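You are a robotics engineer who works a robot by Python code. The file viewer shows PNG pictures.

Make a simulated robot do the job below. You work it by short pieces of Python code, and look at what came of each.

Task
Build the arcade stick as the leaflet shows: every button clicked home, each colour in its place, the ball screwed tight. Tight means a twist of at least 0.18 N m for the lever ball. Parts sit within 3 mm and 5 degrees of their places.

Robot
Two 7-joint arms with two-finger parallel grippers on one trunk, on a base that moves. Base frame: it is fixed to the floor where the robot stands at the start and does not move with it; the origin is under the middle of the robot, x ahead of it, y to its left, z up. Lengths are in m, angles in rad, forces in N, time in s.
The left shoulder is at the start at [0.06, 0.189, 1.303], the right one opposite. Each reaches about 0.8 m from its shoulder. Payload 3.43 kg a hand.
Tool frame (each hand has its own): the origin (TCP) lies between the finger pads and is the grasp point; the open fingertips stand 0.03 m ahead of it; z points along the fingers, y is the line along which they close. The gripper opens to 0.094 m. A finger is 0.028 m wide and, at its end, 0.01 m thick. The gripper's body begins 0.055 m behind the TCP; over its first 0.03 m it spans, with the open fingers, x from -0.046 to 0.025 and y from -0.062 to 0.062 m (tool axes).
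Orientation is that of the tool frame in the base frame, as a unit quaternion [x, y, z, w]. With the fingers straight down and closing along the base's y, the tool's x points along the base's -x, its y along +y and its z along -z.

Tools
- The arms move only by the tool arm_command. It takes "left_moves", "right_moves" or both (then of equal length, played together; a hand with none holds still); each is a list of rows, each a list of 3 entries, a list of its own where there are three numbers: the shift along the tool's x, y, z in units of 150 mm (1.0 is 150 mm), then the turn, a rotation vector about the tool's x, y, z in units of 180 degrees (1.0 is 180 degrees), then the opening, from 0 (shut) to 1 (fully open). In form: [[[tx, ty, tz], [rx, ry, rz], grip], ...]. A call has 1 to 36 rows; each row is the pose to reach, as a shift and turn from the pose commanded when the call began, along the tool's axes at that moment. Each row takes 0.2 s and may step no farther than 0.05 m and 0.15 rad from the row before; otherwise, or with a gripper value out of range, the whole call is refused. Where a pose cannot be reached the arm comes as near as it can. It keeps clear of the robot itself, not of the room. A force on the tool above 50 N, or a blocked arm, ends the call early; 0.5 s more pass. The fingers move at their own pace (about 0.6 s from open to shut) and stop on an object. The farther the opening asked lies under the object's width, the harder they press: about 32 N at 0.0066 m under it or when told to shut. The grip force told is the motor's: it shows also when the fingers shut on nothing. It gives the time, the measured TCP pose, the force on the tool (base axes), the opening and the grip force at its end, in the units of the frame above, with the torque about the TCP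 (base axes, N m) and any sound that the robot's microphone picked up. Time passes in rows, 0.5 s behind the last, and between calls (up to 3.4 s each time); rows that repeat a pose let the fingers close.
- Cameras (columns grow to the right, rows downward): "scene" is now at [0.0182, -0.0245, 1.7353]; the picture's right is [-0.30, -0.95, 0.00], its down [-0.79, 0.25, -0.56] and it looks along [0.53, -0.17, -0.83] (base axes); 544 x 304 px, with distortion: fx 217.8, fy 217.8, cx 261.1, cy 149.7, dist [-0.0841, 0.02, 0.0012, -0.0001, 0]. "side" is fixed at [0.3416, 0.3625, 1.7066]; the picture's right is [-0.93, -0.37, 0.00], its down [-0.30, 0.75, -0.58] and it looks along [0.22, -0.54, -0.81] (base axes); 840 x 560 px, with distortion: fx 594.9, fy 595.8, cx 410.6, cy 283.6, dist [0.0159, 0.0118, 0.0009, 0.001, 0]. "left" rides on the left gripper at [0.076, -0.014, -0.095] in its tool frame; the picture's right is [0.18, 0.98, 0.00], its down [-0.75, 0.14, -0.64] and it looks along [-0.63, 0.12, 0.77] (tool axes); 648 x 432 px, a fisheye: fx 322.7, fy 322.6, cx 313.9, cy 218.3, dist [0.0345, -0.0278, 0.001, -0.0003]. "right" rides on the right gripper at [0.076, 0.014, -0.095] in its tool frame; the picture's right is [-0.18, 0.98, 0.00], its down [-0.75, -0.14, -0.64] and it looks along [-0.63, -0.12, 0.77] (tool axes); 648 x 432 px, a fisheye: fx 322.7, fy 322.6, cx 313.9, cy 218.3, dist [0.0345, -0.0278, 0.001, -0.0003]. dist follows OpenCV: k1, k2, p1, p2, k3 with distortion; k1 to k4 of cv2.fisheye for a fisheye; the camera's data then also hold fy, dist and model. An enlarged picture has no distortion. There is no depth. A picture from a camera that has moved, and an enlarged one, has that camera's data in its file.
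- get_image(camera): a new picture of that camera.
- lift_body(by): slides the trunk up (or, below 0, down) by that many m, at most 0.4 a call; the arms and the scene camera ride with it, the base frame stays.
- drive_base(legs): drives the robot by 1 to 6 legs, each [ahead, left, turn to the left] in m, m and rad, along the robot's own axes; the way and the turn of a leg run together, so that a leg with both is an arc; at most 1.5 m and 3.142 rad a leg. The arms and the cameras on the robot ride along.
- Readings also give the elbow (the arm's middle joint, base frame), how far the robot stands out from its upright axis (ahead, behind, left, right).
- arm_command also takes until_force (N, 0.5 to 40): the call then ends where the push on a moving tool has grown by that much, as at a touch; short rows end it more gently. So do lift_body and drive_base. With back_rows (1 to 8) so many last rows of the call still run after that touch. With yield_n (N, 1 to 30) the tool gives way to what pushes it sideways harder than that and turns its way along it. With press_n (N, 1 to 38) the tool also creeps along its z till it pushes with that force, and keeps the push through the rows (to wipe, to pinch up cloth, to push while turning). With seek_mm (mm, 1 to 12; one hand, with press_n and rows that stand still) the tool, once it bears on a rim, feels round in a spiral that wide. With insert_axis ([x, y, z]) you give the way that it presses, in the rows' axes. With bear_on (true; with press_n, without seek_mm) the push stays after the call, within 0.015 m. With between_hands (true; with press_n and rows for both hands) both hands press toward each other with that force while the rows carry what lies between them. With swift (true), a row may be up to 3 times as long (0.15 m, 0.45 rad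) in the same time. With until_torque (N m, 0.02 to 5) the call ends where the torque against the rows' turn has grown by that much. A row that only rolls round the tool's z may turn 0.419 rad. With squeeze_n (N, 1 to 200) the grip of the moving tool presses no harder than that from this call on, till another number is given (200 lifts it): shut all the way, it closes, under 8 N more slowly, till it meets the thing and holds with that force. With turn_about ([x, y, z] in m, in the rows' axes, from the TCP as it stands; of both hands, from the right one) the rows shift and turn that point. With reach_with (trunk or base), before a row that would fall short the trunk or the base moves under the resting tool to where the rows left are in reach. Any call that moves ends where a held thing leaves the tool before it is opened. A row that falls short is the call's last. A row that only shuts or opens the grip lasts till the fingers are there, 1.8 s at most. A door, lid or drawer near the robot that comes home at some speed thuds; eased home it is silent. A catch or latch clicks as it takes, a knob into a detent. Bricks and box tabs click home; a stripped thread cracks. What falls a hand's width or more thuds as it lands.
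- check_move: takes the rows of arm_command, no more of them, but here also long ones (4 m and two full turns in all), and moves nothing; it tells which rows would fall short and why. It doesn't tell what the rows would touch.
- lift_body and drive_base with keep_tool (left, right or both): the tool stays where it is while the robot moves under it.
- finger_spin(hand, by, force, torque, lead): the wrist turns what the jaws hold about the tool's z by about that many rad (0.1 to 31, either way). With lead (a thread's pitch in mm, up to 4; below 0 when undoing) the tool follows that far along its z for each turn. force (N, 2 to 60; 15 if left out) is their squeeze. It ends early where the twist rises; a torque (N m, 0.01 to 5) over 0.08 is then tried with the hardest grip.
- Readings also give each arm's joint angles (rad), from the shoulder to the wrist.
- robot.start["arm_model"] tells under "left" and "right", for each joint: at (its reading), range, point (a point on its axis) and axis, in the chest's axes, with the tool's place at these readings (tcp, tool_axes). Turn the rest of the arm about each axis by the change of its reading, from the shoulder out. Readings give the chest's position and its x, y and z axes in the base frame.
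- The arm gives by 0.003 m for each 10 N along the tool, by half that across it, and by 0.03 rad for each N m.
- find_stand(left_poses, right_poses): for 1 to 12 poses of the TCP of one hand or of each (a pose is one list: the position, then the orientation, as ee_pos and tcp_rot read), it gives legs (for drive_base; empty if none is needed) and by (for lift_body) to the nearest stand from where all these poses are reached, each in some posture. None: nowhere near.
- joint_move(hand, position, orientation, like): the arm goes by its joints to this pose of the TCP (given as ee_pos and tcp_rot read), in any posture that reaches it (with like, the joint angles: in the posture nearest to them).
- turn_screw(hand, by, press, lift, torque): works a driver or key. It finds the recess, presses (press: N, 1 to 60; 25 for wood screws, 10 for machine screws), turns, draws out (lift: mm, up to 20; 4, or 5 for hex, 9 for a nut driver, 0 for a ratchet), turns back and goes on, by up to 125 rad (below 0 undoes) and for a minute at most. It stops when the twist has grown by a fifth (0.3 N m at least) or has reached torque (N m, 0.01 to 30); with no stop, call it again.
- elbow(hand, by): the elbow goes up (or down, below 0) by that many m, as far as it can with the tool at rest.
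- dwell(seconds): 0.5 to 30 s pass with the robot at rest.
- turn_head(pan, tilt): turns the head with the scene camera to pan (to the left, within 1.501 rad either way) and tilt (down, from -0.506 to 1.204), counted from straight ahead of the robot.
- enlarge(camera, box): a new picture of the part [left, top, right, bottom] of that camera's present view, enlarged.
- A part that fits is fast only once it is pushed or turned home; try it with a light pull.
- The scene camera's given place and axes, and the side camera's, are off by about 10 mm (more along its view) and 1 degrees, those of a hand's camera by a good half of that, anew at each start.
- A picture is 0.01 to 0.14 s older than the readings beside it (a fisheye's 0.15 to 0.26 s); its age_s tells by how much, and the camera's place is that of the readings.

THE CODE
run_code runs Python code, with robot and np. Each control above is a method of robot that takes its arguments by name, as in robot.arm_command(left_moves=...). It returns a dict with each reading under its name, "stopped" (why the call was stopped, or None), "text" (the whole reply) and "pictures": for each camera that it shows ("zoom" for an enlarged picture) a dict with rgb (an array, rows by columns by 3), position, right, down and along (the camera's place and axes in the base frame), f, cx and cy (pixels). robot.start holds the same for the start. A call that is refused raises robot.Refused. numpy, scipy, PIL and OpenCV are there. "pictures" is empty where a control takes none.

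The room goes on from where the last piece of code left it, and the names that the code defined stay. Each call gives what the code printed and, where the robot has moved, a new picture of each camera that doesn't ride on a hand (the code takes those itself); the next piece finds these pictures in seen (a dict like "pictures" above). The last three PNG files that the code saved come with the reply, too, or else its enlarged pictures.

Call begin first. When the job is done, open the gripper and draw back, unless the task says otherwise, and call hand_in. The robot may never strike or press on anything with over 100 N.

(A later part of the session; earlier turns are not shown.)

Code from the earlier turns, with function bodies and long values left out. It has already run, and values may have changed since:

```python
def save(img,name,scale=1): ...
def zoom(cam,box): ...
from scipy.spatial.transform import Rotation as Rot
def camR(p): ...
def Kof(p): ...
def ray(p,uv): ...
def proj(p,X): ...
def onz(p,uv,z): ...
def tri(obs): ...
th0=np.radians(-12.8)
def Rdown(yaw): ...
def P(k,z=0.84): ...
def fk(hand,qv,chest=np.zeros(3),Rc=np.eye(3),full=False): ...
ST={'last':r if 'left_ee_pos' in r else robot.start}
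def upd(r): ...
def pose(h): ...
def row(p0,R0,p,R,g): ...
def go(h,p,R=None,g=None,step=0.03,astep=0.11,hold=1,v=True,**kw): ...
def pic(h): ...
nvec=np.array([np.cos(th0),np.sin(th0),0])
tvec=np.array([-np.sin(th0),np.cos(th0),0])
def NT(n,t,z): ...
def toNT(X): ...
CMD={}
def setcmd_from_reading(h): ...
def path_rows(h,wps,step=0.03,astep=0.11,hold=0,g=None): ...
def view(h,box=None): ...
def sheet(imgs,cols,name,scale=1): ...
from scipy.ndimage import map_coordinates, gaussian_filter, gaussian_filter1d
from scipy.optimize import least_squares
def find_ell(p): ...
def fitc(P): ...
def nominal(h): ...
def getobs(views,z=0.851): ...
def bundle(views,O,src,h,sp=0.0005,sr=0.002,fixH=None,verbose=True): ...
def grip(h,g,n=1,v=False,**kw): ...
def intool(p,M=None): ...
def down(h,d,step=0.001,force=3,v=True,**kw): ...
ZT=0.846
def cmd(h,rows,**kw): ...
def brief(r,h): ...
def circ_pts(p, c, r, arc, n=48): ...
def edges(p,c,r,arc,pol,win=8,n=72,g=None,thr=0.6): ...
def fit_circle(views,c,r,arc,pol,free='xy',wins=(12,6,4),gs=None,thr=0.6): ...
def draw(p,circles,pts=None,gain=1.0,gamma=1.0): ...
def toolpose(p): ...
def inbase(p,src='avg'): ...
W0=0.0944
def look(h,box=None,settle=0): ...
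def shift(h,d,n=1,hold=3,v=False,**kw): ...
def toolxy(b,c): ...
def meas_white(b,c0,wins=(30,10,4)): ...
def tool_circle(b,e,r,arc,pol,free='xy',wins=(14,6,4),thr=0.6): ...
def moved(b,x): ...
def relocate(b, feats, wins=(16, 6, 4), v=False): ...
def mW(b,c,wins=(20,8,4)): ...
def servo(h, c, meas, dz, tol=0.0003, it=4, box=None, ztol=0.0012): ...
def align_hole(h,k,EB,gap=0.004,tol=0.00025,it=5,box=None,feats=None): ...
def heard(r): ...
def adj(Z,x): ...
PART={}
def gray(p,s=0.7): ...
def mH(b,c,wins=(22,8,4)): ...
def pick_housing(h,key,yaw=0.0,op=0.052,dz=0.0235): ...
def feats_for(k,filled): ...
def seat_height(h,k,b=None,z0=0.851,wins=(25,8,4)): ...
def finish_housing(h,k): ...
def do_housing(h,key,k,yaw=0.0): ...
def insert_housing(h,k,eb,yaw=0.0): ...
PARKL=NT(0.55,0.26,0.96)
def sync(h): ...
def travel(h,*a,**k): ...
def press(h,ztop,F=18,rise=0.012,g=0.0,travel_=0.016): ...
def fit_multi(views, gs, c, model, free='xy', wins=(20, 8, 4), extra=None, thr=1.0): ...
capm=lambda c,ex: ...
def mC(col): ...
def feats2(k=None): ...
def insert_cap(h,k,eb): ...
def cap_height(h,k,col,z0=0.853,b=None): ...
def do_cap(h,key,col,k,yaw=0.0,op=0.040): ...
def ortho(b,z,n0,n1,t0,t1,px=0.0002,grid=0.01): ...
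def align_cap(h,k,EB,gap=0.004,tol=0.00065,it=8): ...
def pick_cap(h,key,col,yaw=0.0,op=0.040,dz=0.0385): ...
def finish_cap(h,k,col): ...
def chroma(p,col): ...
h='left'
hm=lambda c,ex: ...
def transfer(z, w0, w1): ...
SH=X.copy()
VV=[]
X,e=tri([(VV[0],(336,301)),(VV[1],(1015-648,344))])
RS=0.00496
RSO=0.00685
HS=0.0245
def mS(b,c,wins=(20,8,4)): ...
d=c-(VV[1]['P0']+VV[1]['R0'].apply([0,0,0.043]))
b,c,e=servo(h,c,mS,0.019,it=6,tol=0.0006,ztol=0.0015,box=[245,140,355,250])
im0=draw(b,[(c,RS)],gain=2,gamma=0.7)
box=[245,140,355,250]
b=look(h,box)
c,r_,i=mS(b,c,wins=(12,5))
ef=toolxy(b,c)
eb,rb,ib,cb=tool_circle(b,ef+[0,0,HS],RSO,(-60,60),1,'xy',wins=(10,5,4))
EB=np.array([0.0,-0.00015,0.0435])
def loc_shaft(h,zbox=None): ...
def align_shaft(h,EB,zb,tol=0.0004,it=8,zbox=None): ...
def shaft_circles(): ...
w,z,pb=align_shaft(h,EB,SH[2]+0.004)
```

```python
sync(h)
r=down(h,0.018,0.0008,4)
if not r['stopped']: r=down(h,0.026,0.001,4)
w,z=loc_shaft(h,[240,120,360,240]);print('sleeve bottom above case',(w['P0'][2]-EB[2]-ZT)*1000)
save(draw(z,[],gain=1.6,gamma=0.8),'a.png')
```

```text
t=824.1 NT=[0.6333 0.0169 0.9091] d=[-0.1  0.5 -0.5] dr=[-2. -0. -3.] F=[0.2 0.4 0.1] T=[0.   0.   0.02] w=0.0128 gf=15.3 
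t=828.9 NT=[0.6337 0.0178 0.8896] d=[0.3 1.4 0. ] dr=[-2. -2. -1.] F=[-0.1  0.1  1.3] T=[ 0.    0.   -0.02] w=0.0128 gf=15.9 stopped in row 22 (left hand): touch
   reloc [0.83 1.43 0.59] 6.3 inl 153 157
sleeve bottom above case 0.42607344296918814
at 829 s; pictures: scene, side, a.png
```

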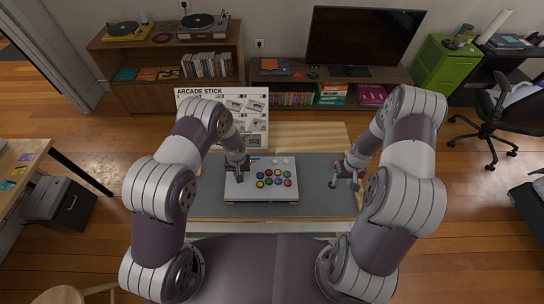

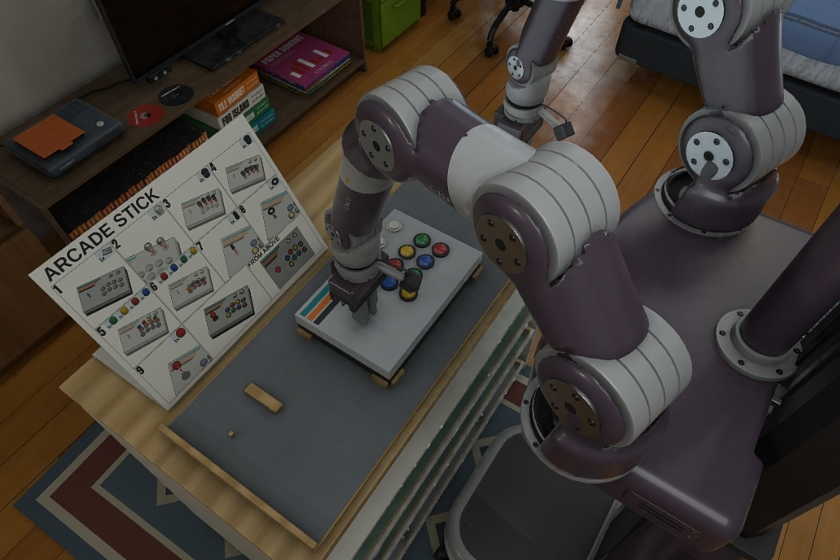

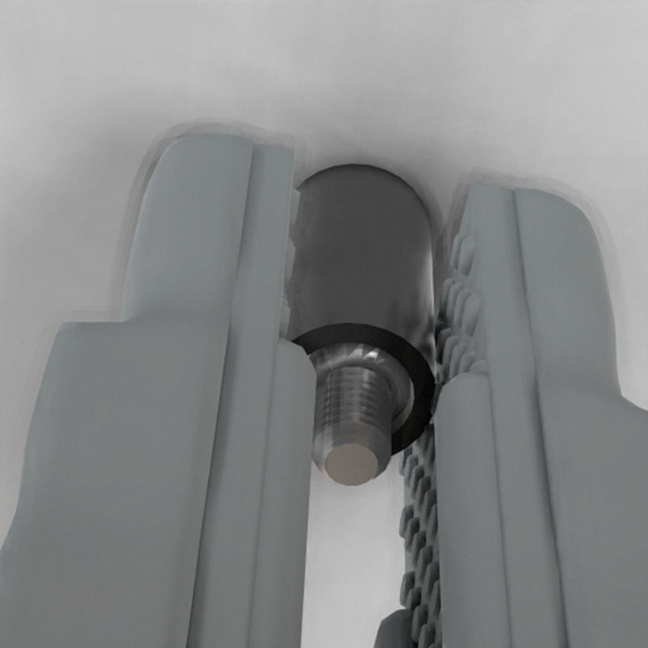

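```python
r=down(h,0.007,0.0005,10)
grip(h,0.035/W0,n=2,v=True)
sync(h);shift(h,[0,0,0.04],n=4)
w,z=loc_shaft(h,[250,95,350,195])
c1,r1,i=fit_circle([z],np.r_[SH[:2],ZT],RSO,(-75,75),1,'xy',wins=(8,4));print('sleeve foot',toNT(c1-SH)*1000,i['inl'],i['n'])
im0=draw(z,[(c1,RSO),(np.r_[SH[:2],ZT+0.025],RSO,(255,0,0))],gain=1.6,gamma=0.8)
travel('left',PARKL,Rdown(th0),zs=0.96,hold=0)
h='right';c=PART['washer'].copy()
VW2=[]
travel(h,[c[0],c[1],0.87],Rdown(th0),zs=0.94,g=0.06/W0);VW2.append(look(h,[240,60,400,220]))
go(h,[c[0],c[1],0.86],Rdown(th0-1.4),hold=6);VW2.append(look(h,[240,60,400,220]))
go(h,[c[0],c[1],0.86],Rdown(th0),hold=6);VW2.append(look(h,[240,60,400,220]))
sheet([im0]+[draw(b,[(c,0.018)],gain=2,gamma=0.7) for b in VW2],2,'a.png',0.9)
```

```text
t=832.2 NT=[0.6349 0.0163 0.8878] d=[ 1.5 -0.1  0. ] dr=[-2. -0. -1.] F=[-0.  -0.7  0.5] T=[ 0.    0.   -0.04] w=0.0128 gf=15.3 stopped in row 14 (left hand): touch
t=832.9 NT=[0.634  0.0168 0.8876] d=[ 0.6  0.4 -0.2] dr=[ 0. -0. -1.] F=[ 0.2 -0.6 -0.2] T=[ 0.01  0.   -0.01] w=0.0348 gf=0.0 
   reloc [0.69 2.16 0.69] 4.9 inl 224 233
sleeve foot [  0.1961  -0.2085 -34.9555] 28 30
t=837.1 NT=[0.5494 0.262  0.9583] d=[-0.6  2.  -1.7] dr=[-4. -4. -1.] F=[-0.2 -0.6  0. ] T=[-0.01  0.04 -0.01] w=0.0348 gf=0.1 
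t=838.9 NT=[ 0.6288 -0.3891  0.8682] d=[ 0.  -2.2 -1.8] dr=[-6. -1. -1.] F=[ 0.  -0.1 -0.6] T=[-0.01 -0.01  0.02] w=0.0596 gf=0.1 
t=842.8 NT=[ 0.628  -0.3882  0.8599] d=[-0.8 -1.3 -0.1] dr=[-8. -9. -3.] F=[-0.2  0.8 -0.2] T=[0.02 0.01 0.  ] w=0.0596 gf=0.0 
t=846.7 NT=[ 0.6285 -0.388   0.8596] d=[-0.3 -1.1 -0.4] dr=[-2. -0. -3.] F=[ 0.2 -0.2 -0.1] T=[-0.02  0.01  0.  ] w=0.0596 gf=0.1
at 847 s; pictures: scene, side, a.png
```

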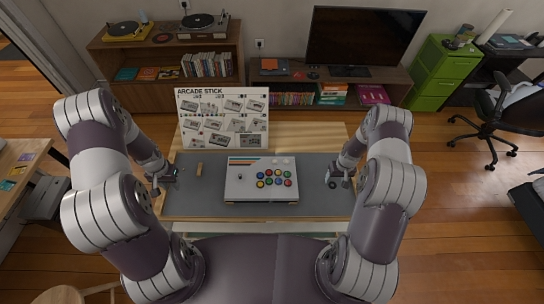

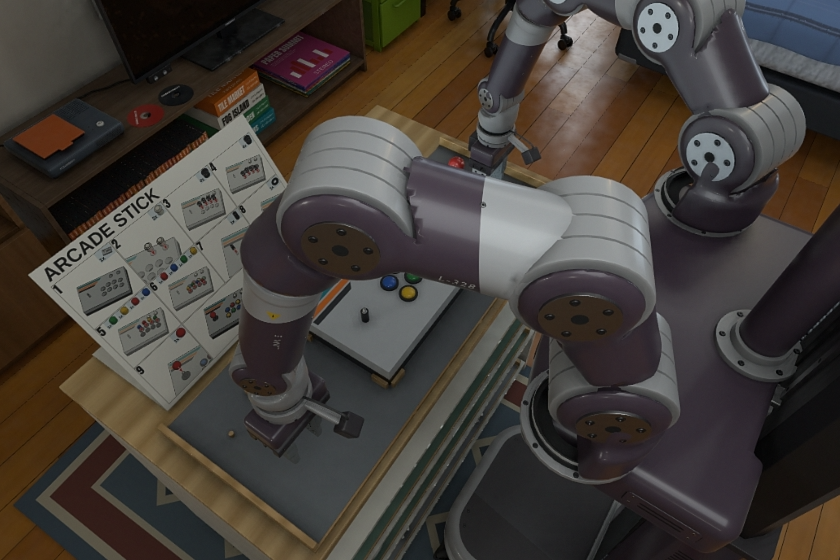

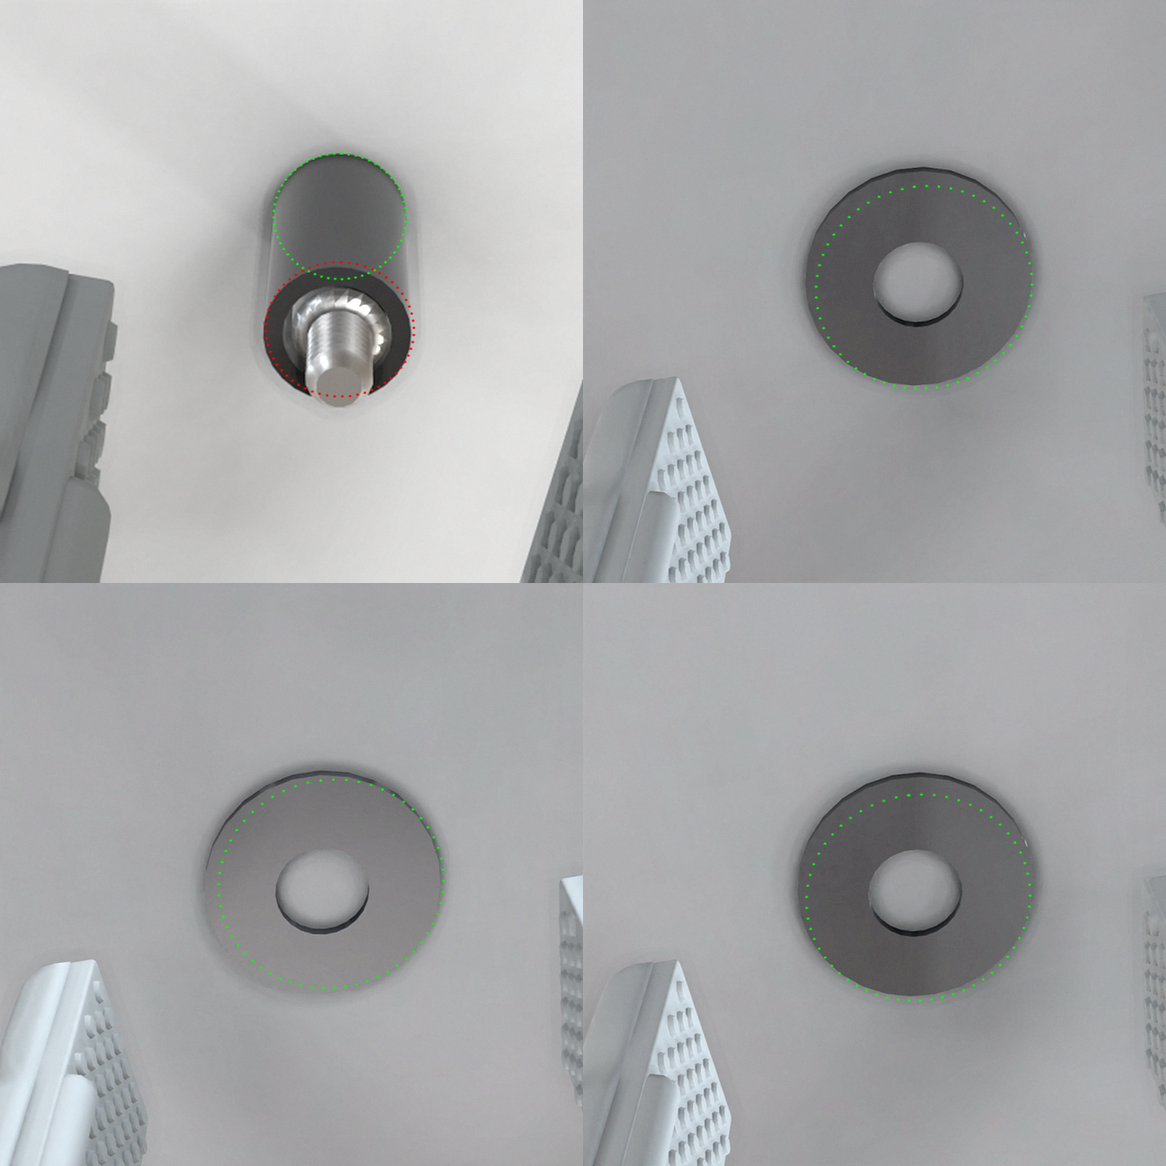

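```python
wm=lambda c,ex:[(c,ex[0],(-80,80),1),(c+[0,0,ex[2]],ex[0],(100,260),1),(c+[0,0,ex[2]],ex[1],(-70,70),-1),(c,ex[1],(115,245),-1)]
for b in VW2:
    cc,ex,i=fit_multi([b],[gray(b,1.0)],np.r_[c[:2],0.795],wm,'xye',extra=[0.019,0.0075,0.0018],wins=(24,8,4,4),thr=0.6);print(toNT(cc),ex*1000,i)
WEX=ex.copy()
def mWa(b,c,wins=(16,8,4)):
    g=[gray(b,1.0)]
    c,ex,i=fit_multi([b],g,c,wm,'xy',extra=WEX,wins=wins,thr=0.6)
    c,ex,i=fit_multi([b],g,c,wm,'xyz',extra=WEX,wins=(5,4),thr=0.6)
    return c,WEX[0],i
# level the tool: its mean reading was tilted by about (-4,-3) mrad
pc,Rc=CMD[h];CMD[h]=(pc,Rot.from_rotvec(-0.0045*nvec-0.003*tvec)*Rc)
go(h,pc,Rdown(th0),g=0.048/W0,hold=3)
b,c,e=servo(h,cc,mWa,0.045,it=3,tol=0.0008,ztol=0.002,box=[245,90,405,250])
b,c,e=servo(h,c,mWa,0.0355,it=5,tol=0.0006,ztol=0.002,box=[245,90,405,250])
sync(h);r=down(h,0.009,0.0003,2.5)
brief(upd(robot.dwell(seconds=1.0)),h)
b=look(h,[245,90,405,250]);c,_,i=mWa(b,c);e=toolxy(b,c);print(e*1000,i)
save(draw(b,[(c,WEX[0]),(c+[0,0,WEX[2]],WEX[1])],gain=2,gamma=0.7),'a.png',1.3)
```

```text
[ 0.6273 -0.3876  0.795 ] [18.8698  7.4285  1.6641] {'n': 111, 'inl': 109, 'med': 0.026}
[ 0.6276 -0.3877  0.795 ] [19.3742  7.0807  1.1894] {'n': 112, 'inl': 93, 'med': 0.092}
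[ 0.6271 -0.3871  0.795 ] [18.9143  7.4535  1.707 ] {'n': 107, 'inl': 103, 'med': 0.027}
t=847.6 NT=[ 0.6281 -0.3887  0.8607] d=[-0.7 -1.8  0.7] dr=[-2. -0. -3.] F=[ 0.5 -0.3  0. ] T=[-0.02  0.03  0.01] w=0.048 gf=0.0 
  servo [ 0.628  -0.3877  0.795 ] [ 0.98  0.71 65.18] 105 109
  servo [ 0.6272 -0.3872  0.7951] [-0.51 -0.28 45.19] 89 104
  servo [ 0.6272 -0.3872  0.7951] [-0.52 -0.27 45.19] 91 106
  servo [ 0.6271 -0.3877  0.7948] [ 0.24 -0.36 35.35] 87 103
t=855.3 NT=[ 0.6276 -0.3895  0.8253] d=[-0.7 -3.1  0. ] dr=[-2. -0. -3.] F=[0.5 0.2 1.5] T=[ 0.   -0.01 -0.02] w=0.0483 gf=0.0 stopped in row 22 (right hand): touch
t=856.3 NT=[ 0.6276 -0.3895  0.8253] d=[-0.7 -3.1  0. ] dr=[-2. -0. -3.] F=[0.7 0.1 1.4] T=[ 0.03 -0.01  0.02] w=0.0483 gf=0.1 
[ 0.4701  0.527  30.1084] {'n': 101, 'inl': 88, 'med': 0.033}
at 856 s; pictures: scene, side, a.png
```

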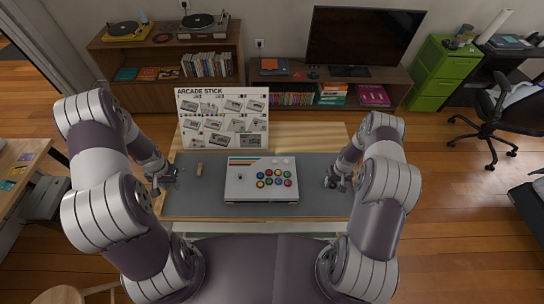

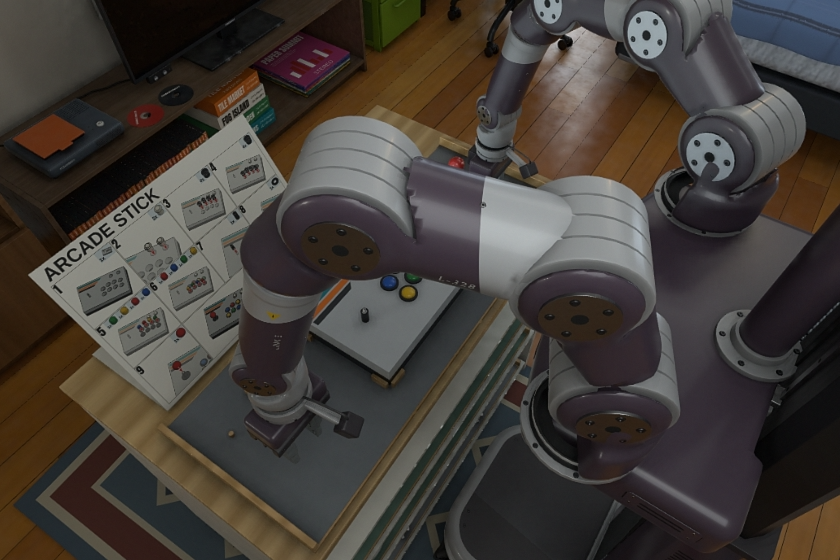

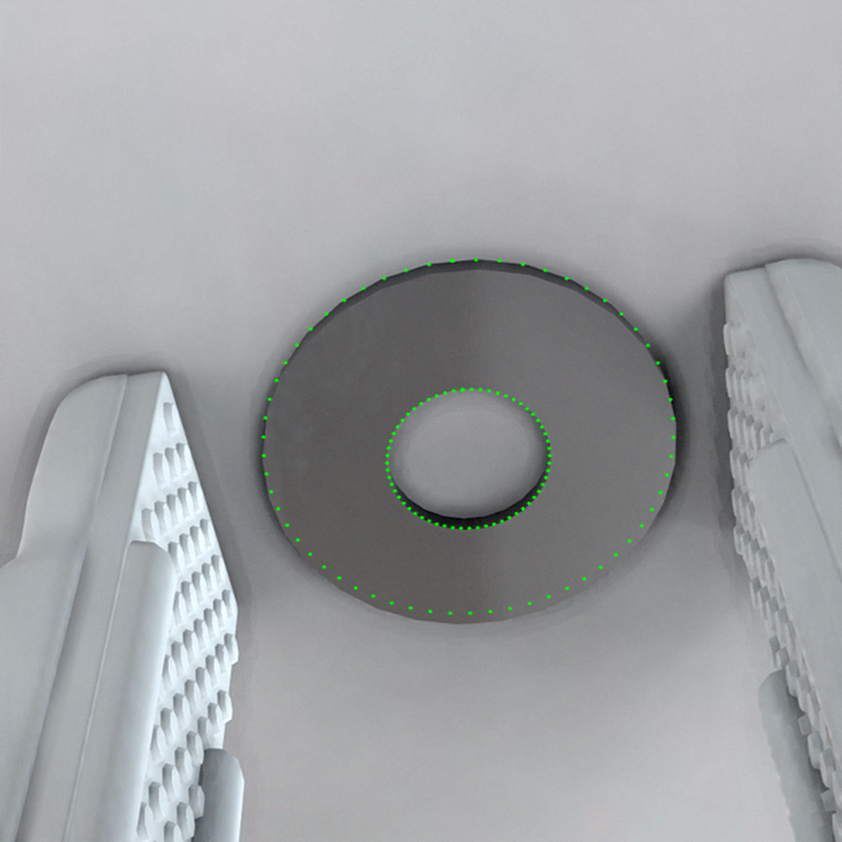

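```python
grip(h,0.0,n=3,v=True,squeeze_n=12)
b=look(h,[245,90,405,250]);c,_,i=mWa(b,c);e=toolxy(b,c);print(e*1000,i);im0=draw(b,[(c,WEX[0]),(c+[0,0,WEX[2]],WEX[1])],gain=2,gamma=0.7)
shift(h,[0,0,0.012],n=6,v=True)
b=look(h,[245,90,405,250]);c=b['P0']+b['R0'].apply(e);c,_,i=mWa(b,c);e=toolxy(b,c);print(e*1000,i)
sheet([im0,draw(b,[(c,WEX[0]),(c+[0,0,WEX[2]],WEX[1])],gain=2,gamma=0.7)],2,'a.png')
```

```text
t=858.4 NT=[ 0.6272 -0.39    0.8254] d=[-1.1 -3.6  0.1] dr=[ 2.  4. -3.] F=[0.2 0.1 1.7] T=[-0.03 -0.07  0.  ] w=0.0357 gf=9.3 
[ 1.1896 -0.1074 30.3063] {'n': 98, 'inl': 82, 'med': 0.036}
t=860.4 NT=[ 0.6259 -0.3872  0.8371] d=[-2.4 -0.8 -0.2] dr=[-2. -2. -5.] F=[ 0.6  0.4 -0.3] T=[-0.02 -0.01  0.  ] w=0.0357 gf=10.3 
[ 1.4239 -0.079  29.9062] {'n': 93, 'inl': 76, 'med': 0.035}
at 860 s; pictures: scene, side, a.png
```

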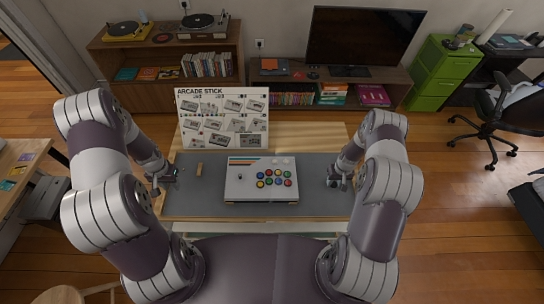

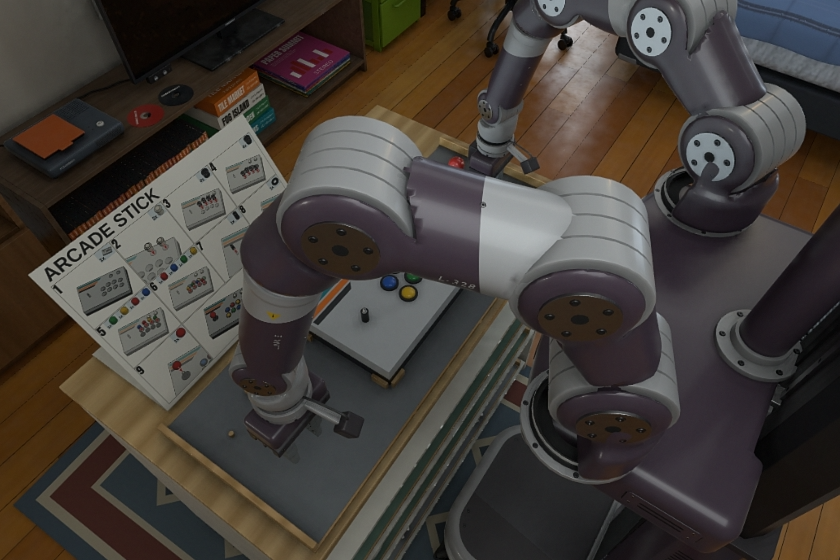

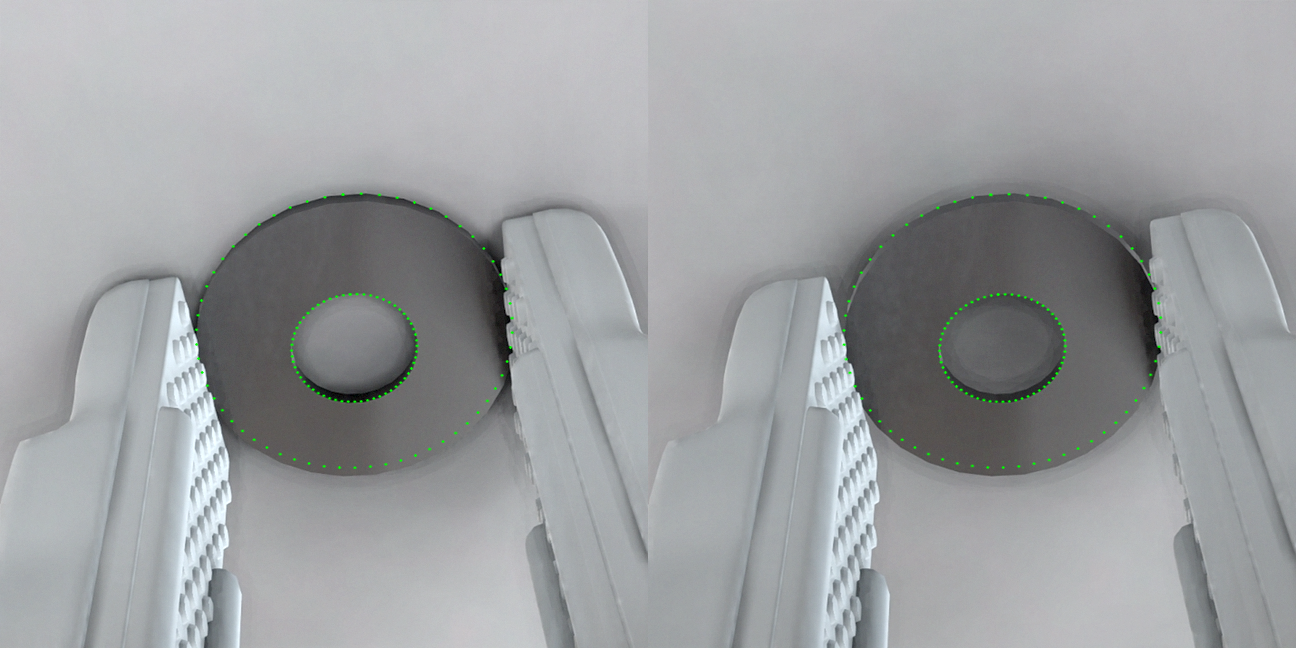

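```python
def inhand_washer(e,v=True):
    b=look(h,[245,90,405,250]);c=b['P0']+b['R0'].apply(e);c,_,i=mWa(b,c,wins=(10,5,4));e=toolxy(b,c)
    if v: print('washer in hand',np.round(e*1000,2),i,ST['last'][h+'_width'])
    return b,c,e
upd(robot.dwell(seconds=3));b,c,e=inhand_washer(e)
assert abs(e[2]-0.030)<0.001
p0=CMD[h][0]
go(h,[p0[0],p0[1],0.885],step=0.008,hold=0,v=False)
go(h,NT(0.575,-0.20,0.895),step=0.015,hold=0,v=False)
go(h,NT(0.575,-0.06,0.90),step=0.015,hold=0,v=False)
go(h,NT(0.60,-0.03,0.928),step=0.012,hold=0,v=False)
go(h,np.r_[SH[:2],0.928],step=0.01,hold=3)
b,c,e=inhand_washer(e)
EB=np.array([1.25e-3,-0.1e-3,0.0302])
w,z,pb=align_shaft(h,EB,SH[2]+0.004,it=6,tol=0.0005,zbox=[255,100,395,240])
save(draw(z,shaft_circles()+[(pb+[0,0,0.0017],0.00745,(255,0,0))],gain=1.4,gamma=0.9),'a.png',1.3)
```

```text
washer in hand [ 1.4  -0.09 29.93] {'n': 94, 'inl': 75, 'med': 0.038} 0.0357
t=875.1 NT=[0.6343 0.0175 0.9266] d=[-0.1 -1.5 -1.4] dr=[-2. -0.  1.] F=[ 0.5 -0.2  0. ] T=[ 0.02 -0.01  0.  ] w=0.0356 gf=9.5 
washer in hand [ 1.19 -0.1  30.28] {'n': 104, 'inl': 92, 'med': 0.045} 0.0356
   reloc [0.15 0.94 0.05] -5.5 inl 352 383
  err mm [  1.66   0.19 -11.54] F [0.4, -0.3, 0.0]
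   reloc [0.94 1.31 0.69] -4.9 inl 332 361
  err mm [-0.38 -0.25 -0.57] F [0.6, -0.1, 0.1]
at 876 s; pictures: scene, side, a.png
```

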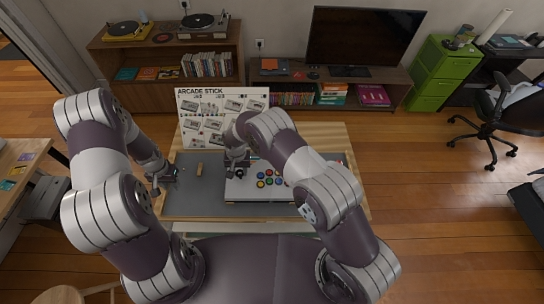

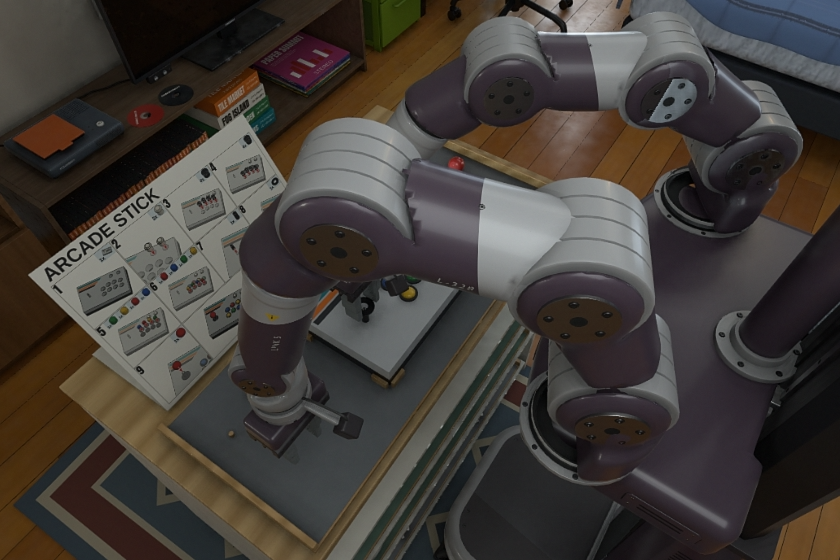

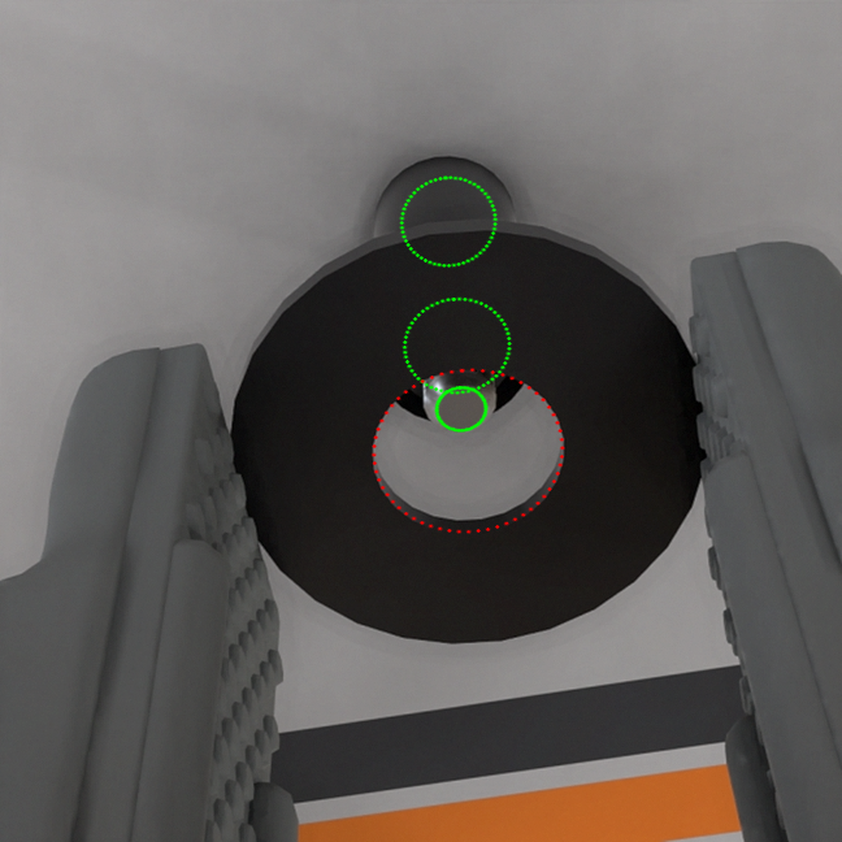

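```python
SH0=SH.copy();SH=SH0+0.00015*nvec-0.0002*tvec
w,z,pb=align_shaft(h,EB,0.875,it=10,tol=0.0003,zbox=[270,120,380,230])
save(draw(z,[(np.r_[SH[:2],0.8715],RSO),(SH0,0.002),(pb+[0,0,0.0017],0.00745,(255,0,0))],gain=2.2,gamma=0.7),'a.png',1.3)
```

```text
reloc [0.93 1.31 0.69] -4.8 inl 337 362
  err mm [ -0.22  -0.45 -10.53] F [0.6, -0.1, 0.1]
   reloc [-0.11  0.79  0.98] -4.8 inl 323 348
  err mm [ 0.18  0.91 -0.2 ] F [-0.1, -0.1, -0.3]
   reloc [-0.43  1.66 -0.15] -5.9 inl 318 343
  err mm [ 0.23 -0.1   0.15] F [-0.2, -0.8, 0.3]
at 879 s; pictures: scene, side, a.png
```

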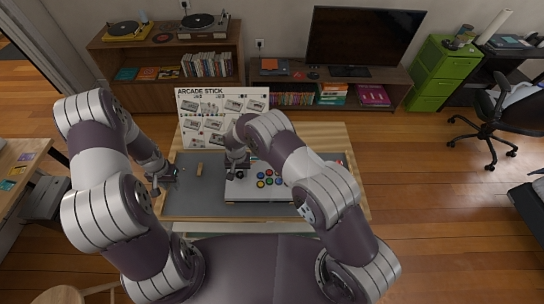

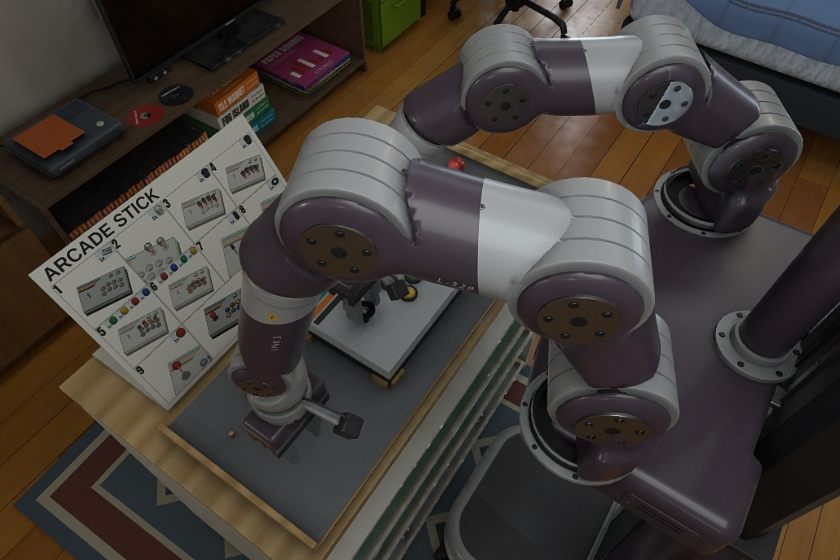

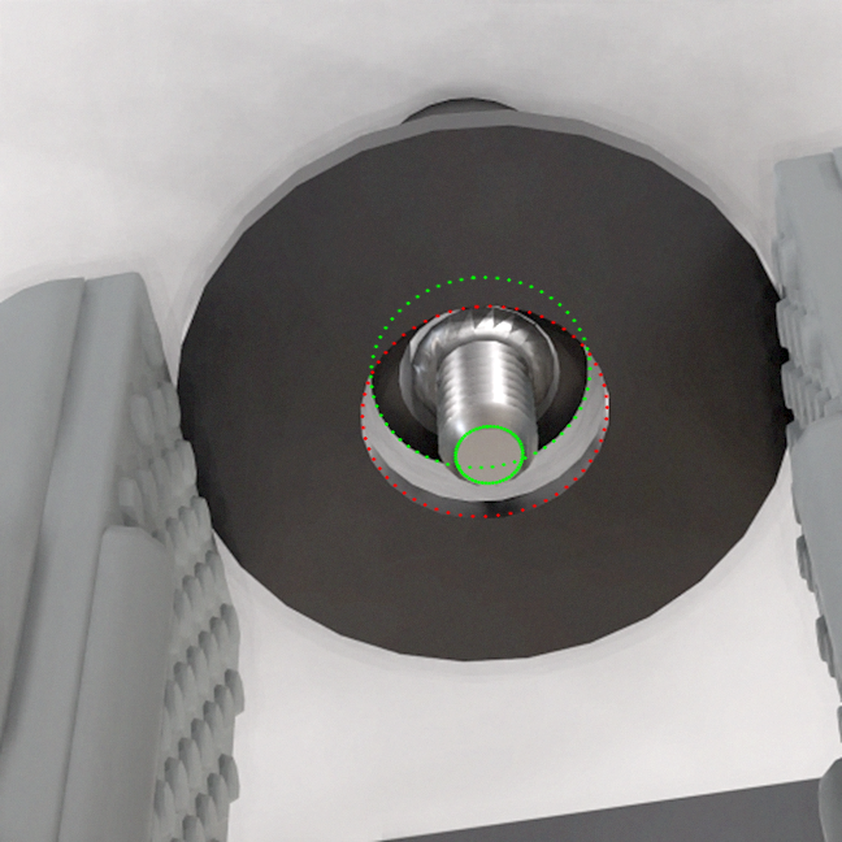

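```python
r=down(h,0.009,0.0004,2.5)
b,c,e=inhand_washer(e);im0=draw(b,[(c+[0,0,0.0017],0.00745,(255,0,0))],gain=2.2,gamma=0.7)
if not r['stopped'] and abs(e[2]-0.0302)<0.0012:
    r=down(h,0.025,0.0008,3)
w,z=loc_shaft(h,[255,100,395,240]);print('washer bottom above case',(w['P0'][2]-EB[2]-ZT)*1000)
sheet([im0,draw(z,[],gain=2.2,gamma=0.7)],2,'a.png')
```

```text
t=883.4 NT=[0.6341 0.0193 0.8975] d=[-1.8 -0.1  0.6] dr=[-2. -0.  1.] F=[-0.3 -0.3 -0.7] T=[-0.01 -0.01 -0.02] w=0.0356 gf=9.9 
washer in hand [ 1.22 -0.09 30.24] {'n': 88, 'inl': 69, 'med': 0.063} 0.0356
t=889.0 NT=[0.6346 0.0162 0.8766] d=[-1.3 -3.1  0. ] dr=[-2. -0.  1.] F=[ 0.1 -0.7  1.7] T=[-0.02  0.01  0.  ] w=0.0357 gf=9.6 stopped in row 25 (right hand): touch
   reloc [0.3  2.11 0.66] -3.9 inl 257 271
washer bottom above case 1.063399787823105
at 889 s; pictures: scene, side, a.png
```

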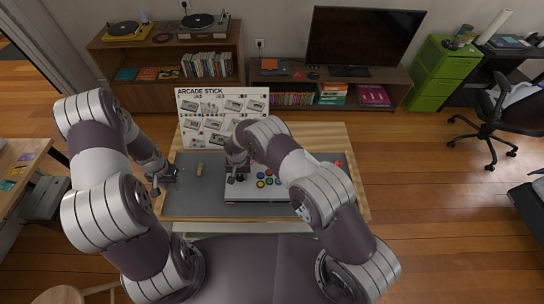

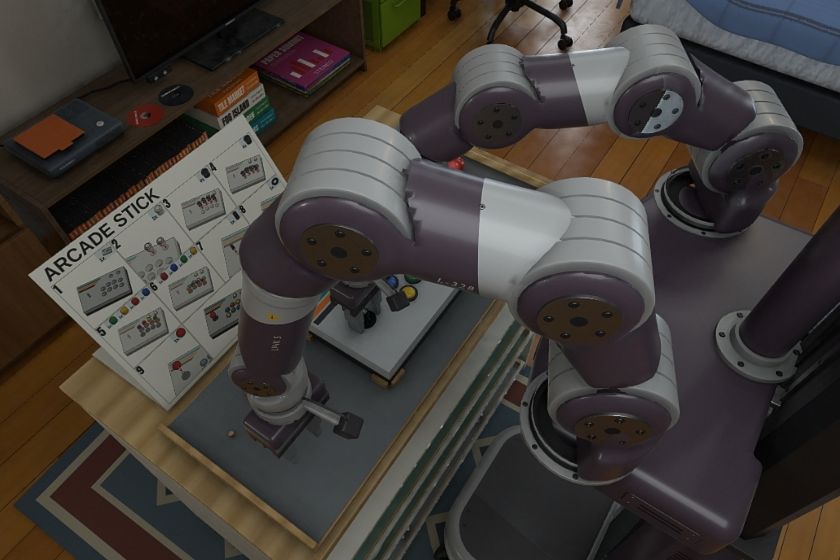

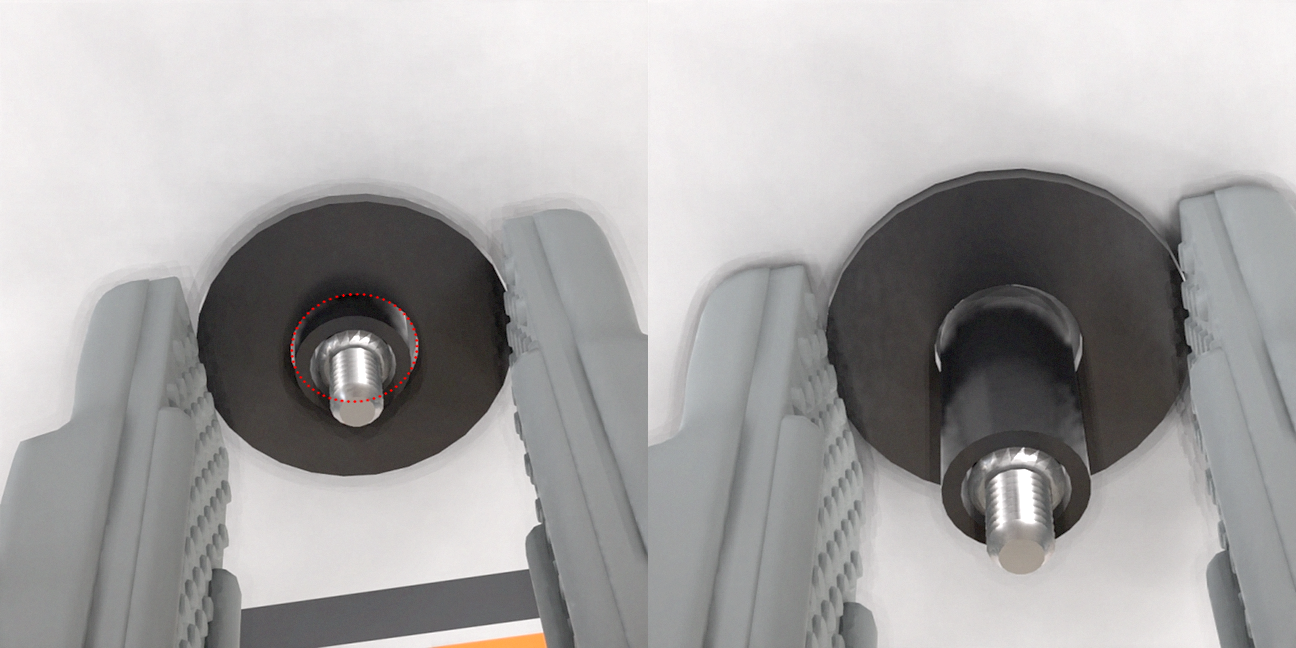

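```python
shift(h,[0,0,0.0007],hold=1)
grip(h,0.05/W0,n=3,v=True)
sync(h);shift(h,[0,0,0.05],n=5)
w,z=loc_shaft(h,[260,80,380,200])
wm2=lambda c,ex:[(c,ex[0],(-85,85),1),(c+[0,0,ex[2]],ex[0],[(95,145),(215,265)],1)]
cw,ex,i=fit_multi([z],[gray(z,1.0)],np.r_[SH0[:2],ZT],wm2,'xyz',extra=WEX,wins=(10,5,4));print('washer vs shaft foot',toNT(cw-np.r_[SH0[:2],ZT])*1000,i)
im0=draw(z,[(cw,WEX[0])],gain=1.6,gamma=0.8)
c=PART['ball'].copy();VB=[]
travel(h,[c[0],c[1],0.885],Rdown(th0),zs=0.94,g=0.065/W0);VB.append(look(h,[240,70,400,230]))
go(h,[c[0],c[1],0.88],Rdown(th0-1.3),hold=6);VB.append(look(h,[240,70,400,230]))
go(h,[c[0],c[1],0.88],Rdown(th0+1.3),hold=6);VB.append(look(h,[240,70,400,230]))
sheet([im0]+[draw(b,[],gain=1.6,gamma=0.8) for b in VB],2,'a.png',0.9)
```

```text
t=890.5 NT=[0.6341 0.0173 0.878 ] d=[-1.8 -2.   0.7] dr=[-2.  2.  1.] F=[ 0.  -0.2  0.1] T=[0.02 0.01 0.01] w=0.0497 gf=0.1 
   reloc [0.06 1.83 0.82] -5.5 inl 347 382
washer vs shaft foot [-0.6013 -0.0497  1.0055] {'n': 54, 'inl': 50, 'med': 0.035}
t=897.8 NT=[ 0.7285 -0.4291  0.8855] d=[-1.9 -0.4  0.5] dr=[-2.  2.  1.] F=[-0.8 -0.3 -0.1] T=[ 0.05 -0.03  0.  ] w=0.0646 gf=0.0 
t=901.5 NT=[ 0.7292 -0.4298  0.881 ] d=[-1.1 -1.1  1. ] dr=[ 0.  0. -1.] F=[ 0.4 -0.6  0.2] T=[0.01 0.03 0.  ] w=0.0646 gf=0.1 
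t=907.6 NT=[ 0.7302 -0.4303  0.8815] d=[-0.2 -1.6  1.5] dr=[ 3. -3.  1.] F=[ 0.6  0.4 -0.6] T=[-0.    0.01 -0.01] w=0.0646 gf=0.1
at 908 s; pictures: scene, side, a.png
```

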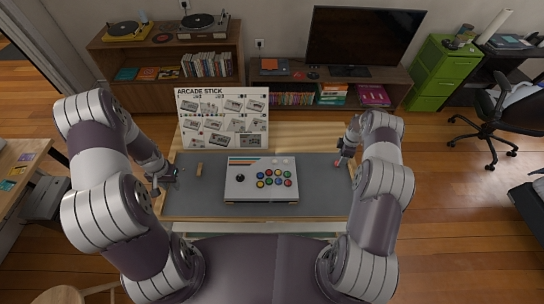

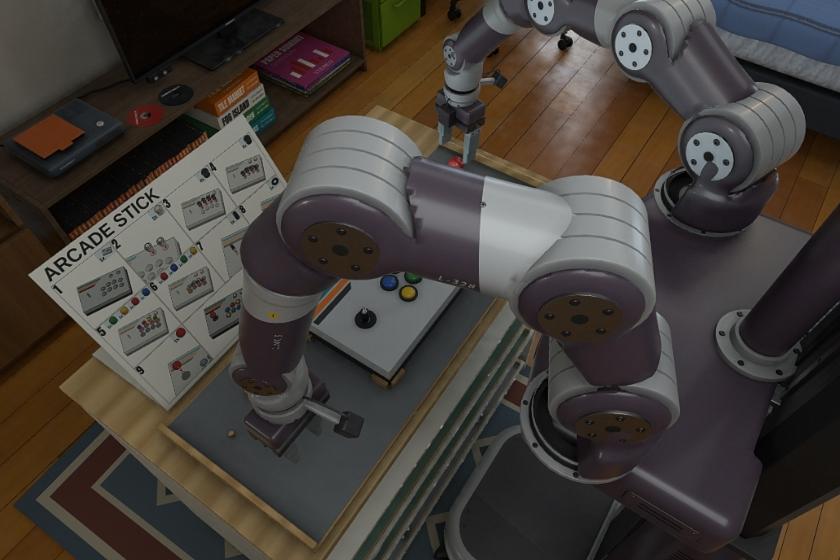

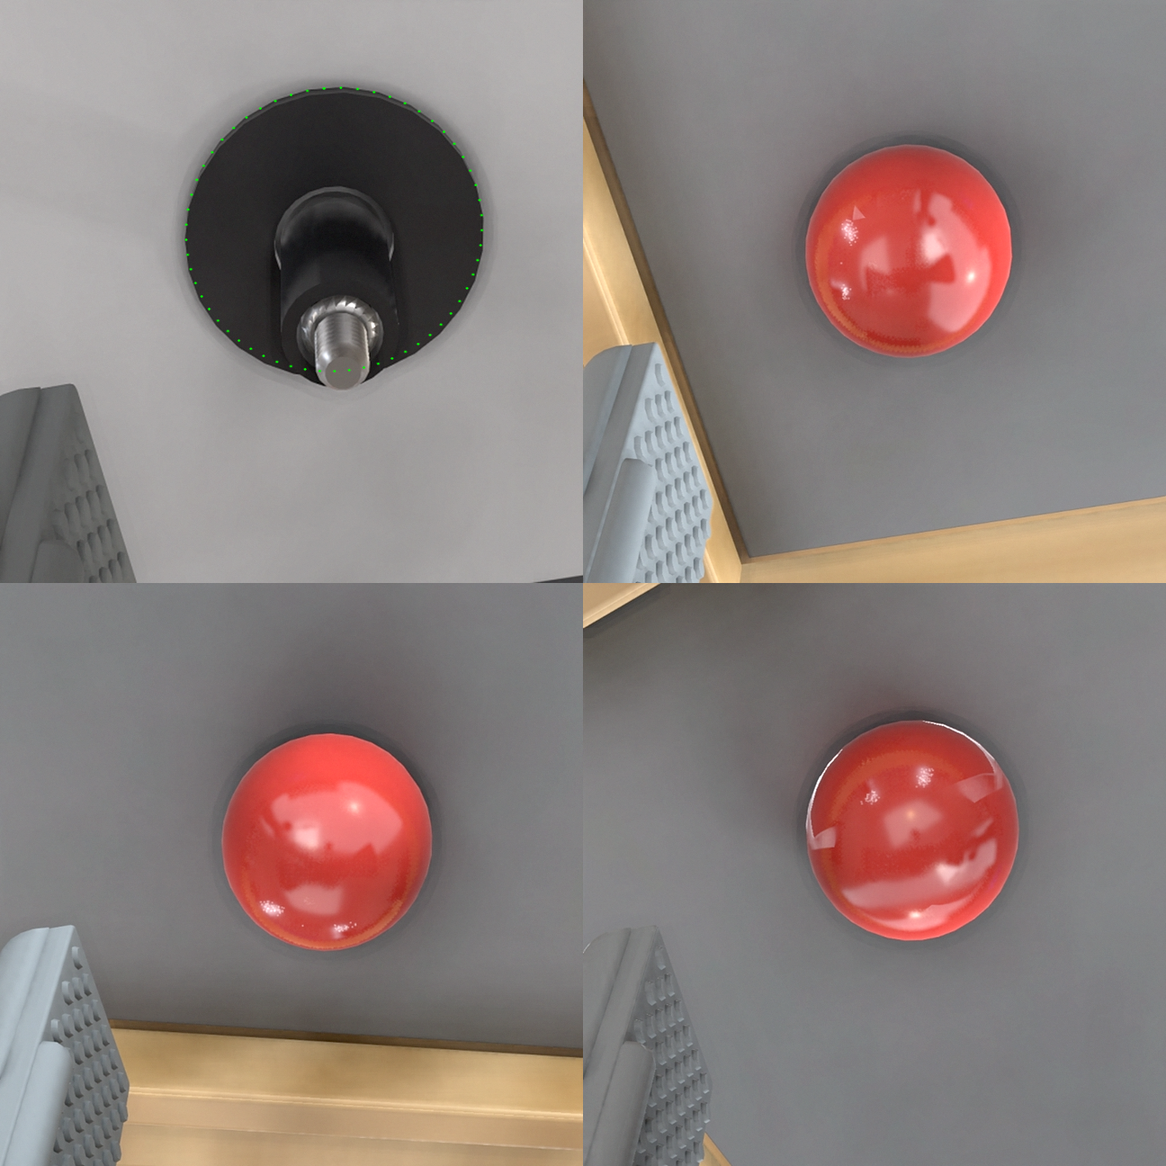

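```python
def sph_edges(b,c,R_,win,g,arcs=((0,360),),n=90):
    v=c-b['position'];D=np.linalg.norm(v);v/=D;al=np.arcsin(R_/D)
    u1=-b['down']+v*(b['down']@v);u1/=np.linalg.norm(u1);u2=np.cross(v,u1)
    ts=np.concatenate([np.radians(np.linspace(a0,a1,max(3,int(n*(a1-a0)/360)),endpoint=False)) for a0,a1 in arcs])
    def P_(al): return proj(b,b['position']+0.1*(np.cos(al)*v+np.sin(al)*(np.cos(ts)[:,None]*u1+np.sin(ts)[:,None]*u2)))
    q=P_(al);nn=P_(al+1e-3)-q;nn/=np.linalg.norm(nn,axis=1,keepdims=True)
    s=np.arange(-win-2,win+2.01,0.2);pts=[]
    for q0,n0 in zip(q,nn):
        vv=map_coordinates(g,[q0[1]+s*n0[1],q0[0]+s*n0[0]],order=1,mode='nearest');d=-gaussian_filter1d(vv,4,order=1)/0.2
        i=np.argmax(d[10:-10])+10
        if d[i]>1.0 and 10<i<len(s)-11: pts.append(q0+s[i]*n0)
    return np.array(pts),q
def fit_sph(views,c,R_,free='xyz',wins=(30,10,4),arcs=((0,360),)):
    c=np.array(c,float);gs=[chroma(b,'red') for b in views]
    for w in wins:
        E=[np.atleast_2d(ray(b,sph_edges(b,c,R_,w,g,arcs)[0])) for b,g in zip(views,gs)]
        def un(x):
            cc=c.copy();cc[:2]=x[:2];i=2
            if 'z' in free: cc[2]=x[2];i=3
            return cc,(x[i] if 'r' in free else R_)
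        def res(x):
            cc,rr=un(x);return np.concatenate([(np.linalg.norm(np.cross(cc-b['position'],e),axis=1)-rr)/np.linalg.norm(cc-b['position'])*0.17 for b,e in zip(views,E)])*1000
        s=least_squares(res,np.r_[c[:2],[c[2]] if 'z' in free else [],[R_] if 'r' in free else []],loss='cauchy',f_scale=0.15 if w<10 else 0.6,x_scale=1e-3);c,R_=un(s.x)
    return c,R_,dict(n=len(s.fun),inl=int((abs(s.fun)<0.25).sum()))
X,e=tri([(VB[0],np.array((909-583,250))/0.9),(VB[1],np.array((327,842-583))/0.9),(VB[2],np.array((912-583,830-583))/0.9)]);print(toNT(X),e)
for b in VB:
    c,R_,i=fit_sph([b],X,0.0165,'xyr');print(toNT(c),R_,i)
```

```text
[ 0.7296 -0.4306  0.8085] [np.float64(0.0007736998058778234), np.float64(0.00018463686433387697), np.float64(0.0006197825378016858)]
[ 0.7308 -0.4303  0.8085] 0.017663500604062514 {'n': 90, 'inl': 90}
[ 0.7294 -0.4311  0.8085] 0.017694547664601913 {'n': 90, 'inl': 90}
[ 0.7295 -0.4305  0.8085] 0.017669124671047597 {'n': 90, 'inl': 83}
at 908 s; pictures: none, as the robot has not moved
```

```python
RBALL=0.01755
print('rail',toNT(onz(VB[0],np.array((680-583,400))/0.9,0.795)))
def mB(b,c,wins=(24,8,4),arcs=((0,360),)):
    c,_,i=fit_sph([b],c,RBALL,'xy',wins,arcs);c,_,i=fit_sph([b],c,RBALL,'xyz',(5,4),arcs);return c,RBALL,i
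c=X+[0,0,0.001]
go(h,[c[0],c[1],0.875],Rdown(th0),g=0.048/W0,hold=4)
box=[245,100,405,260]
b,c,e=servo(h,c,mB,0.055,it=3,tol=0.0008,ztol=0.003,box=[245,80,405,240])
b,c,e=servo(h,c,mB,0.0215,it=8,tol=0.0004,ztol=0.0012,box=[245,110,405,270])
im0=draw(b,[],pts=sph_edges(b,c,RBALL,4,chroma(b,'red'))[1],gain=1.6,gamma=0.8);print('centre above mat',c[2]-0.795)
grip(h,0.0,n=4,v=True,squeeze_n=25)
shift(h,[0,0,0.02],n=4,v=True)
ARC=((-60,60),(125,235))
b=look(h,[245,110,405,270]);c=b['P0']+b['R0'].apply([e[0],0,e[2]]);c,_,i=mB(b,c,(12,5),ARC);eball=toolxy(b,c);print(eball*1000,i)
sheet([im0,draw(b,[],pts=sph_edges(b,c,RBALL,4,chroma(b,'red'))[1],gain=1.6,gamma=0.8)],2,'a.png')
```

```text
rail [ 0.7602 -0.4812  0.795 ]
t=911.4 NT=[ 0.7284 -0.4335  0.8766] d=[-1.2 -2.9  1.6] dr=[ 2.  0. -1.] F=[ 0.6 -0.1 -1. ] T=[ 0.01 -0.01 -0.02] w=0.0499 gf=0.1 
  servo [ 0.7288 -0.4311  0.8098] [-0.31  1.72 66.85] 90 90
  servo [ 0.7295 -0.4302  0.8104] [ 0.37  0.41 55.22] 90 90
  servo [ 0.7296 -0.4302  0.8103] [ 0.32  0.39 55.36] 90 90
Traceback (most recent call last):
  File "code78", line 10, in <module>
    b,c,e=servo(h,c,mB,0.0215,it=8,tol=0.0004,ztol=0.0012,box=[245,110,405,270])
          ~~~~~^^^^^^^^^^^^^^^^^^^^^^^^^^^^^^^^^^^^^^^^^^^^^^^^^^^^^^^^^^^^^^^^^
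  File "code33", line 15, in servo
    assert np.linalg.norm(d)<0.03,'far'
           ^^^^^^^^^^^^^^^^^^^^^^
AssertionError: far
at 913 s; pictures: scene, side, 975_zoom.png, 977_zoom.png, 978_zoom.png
```

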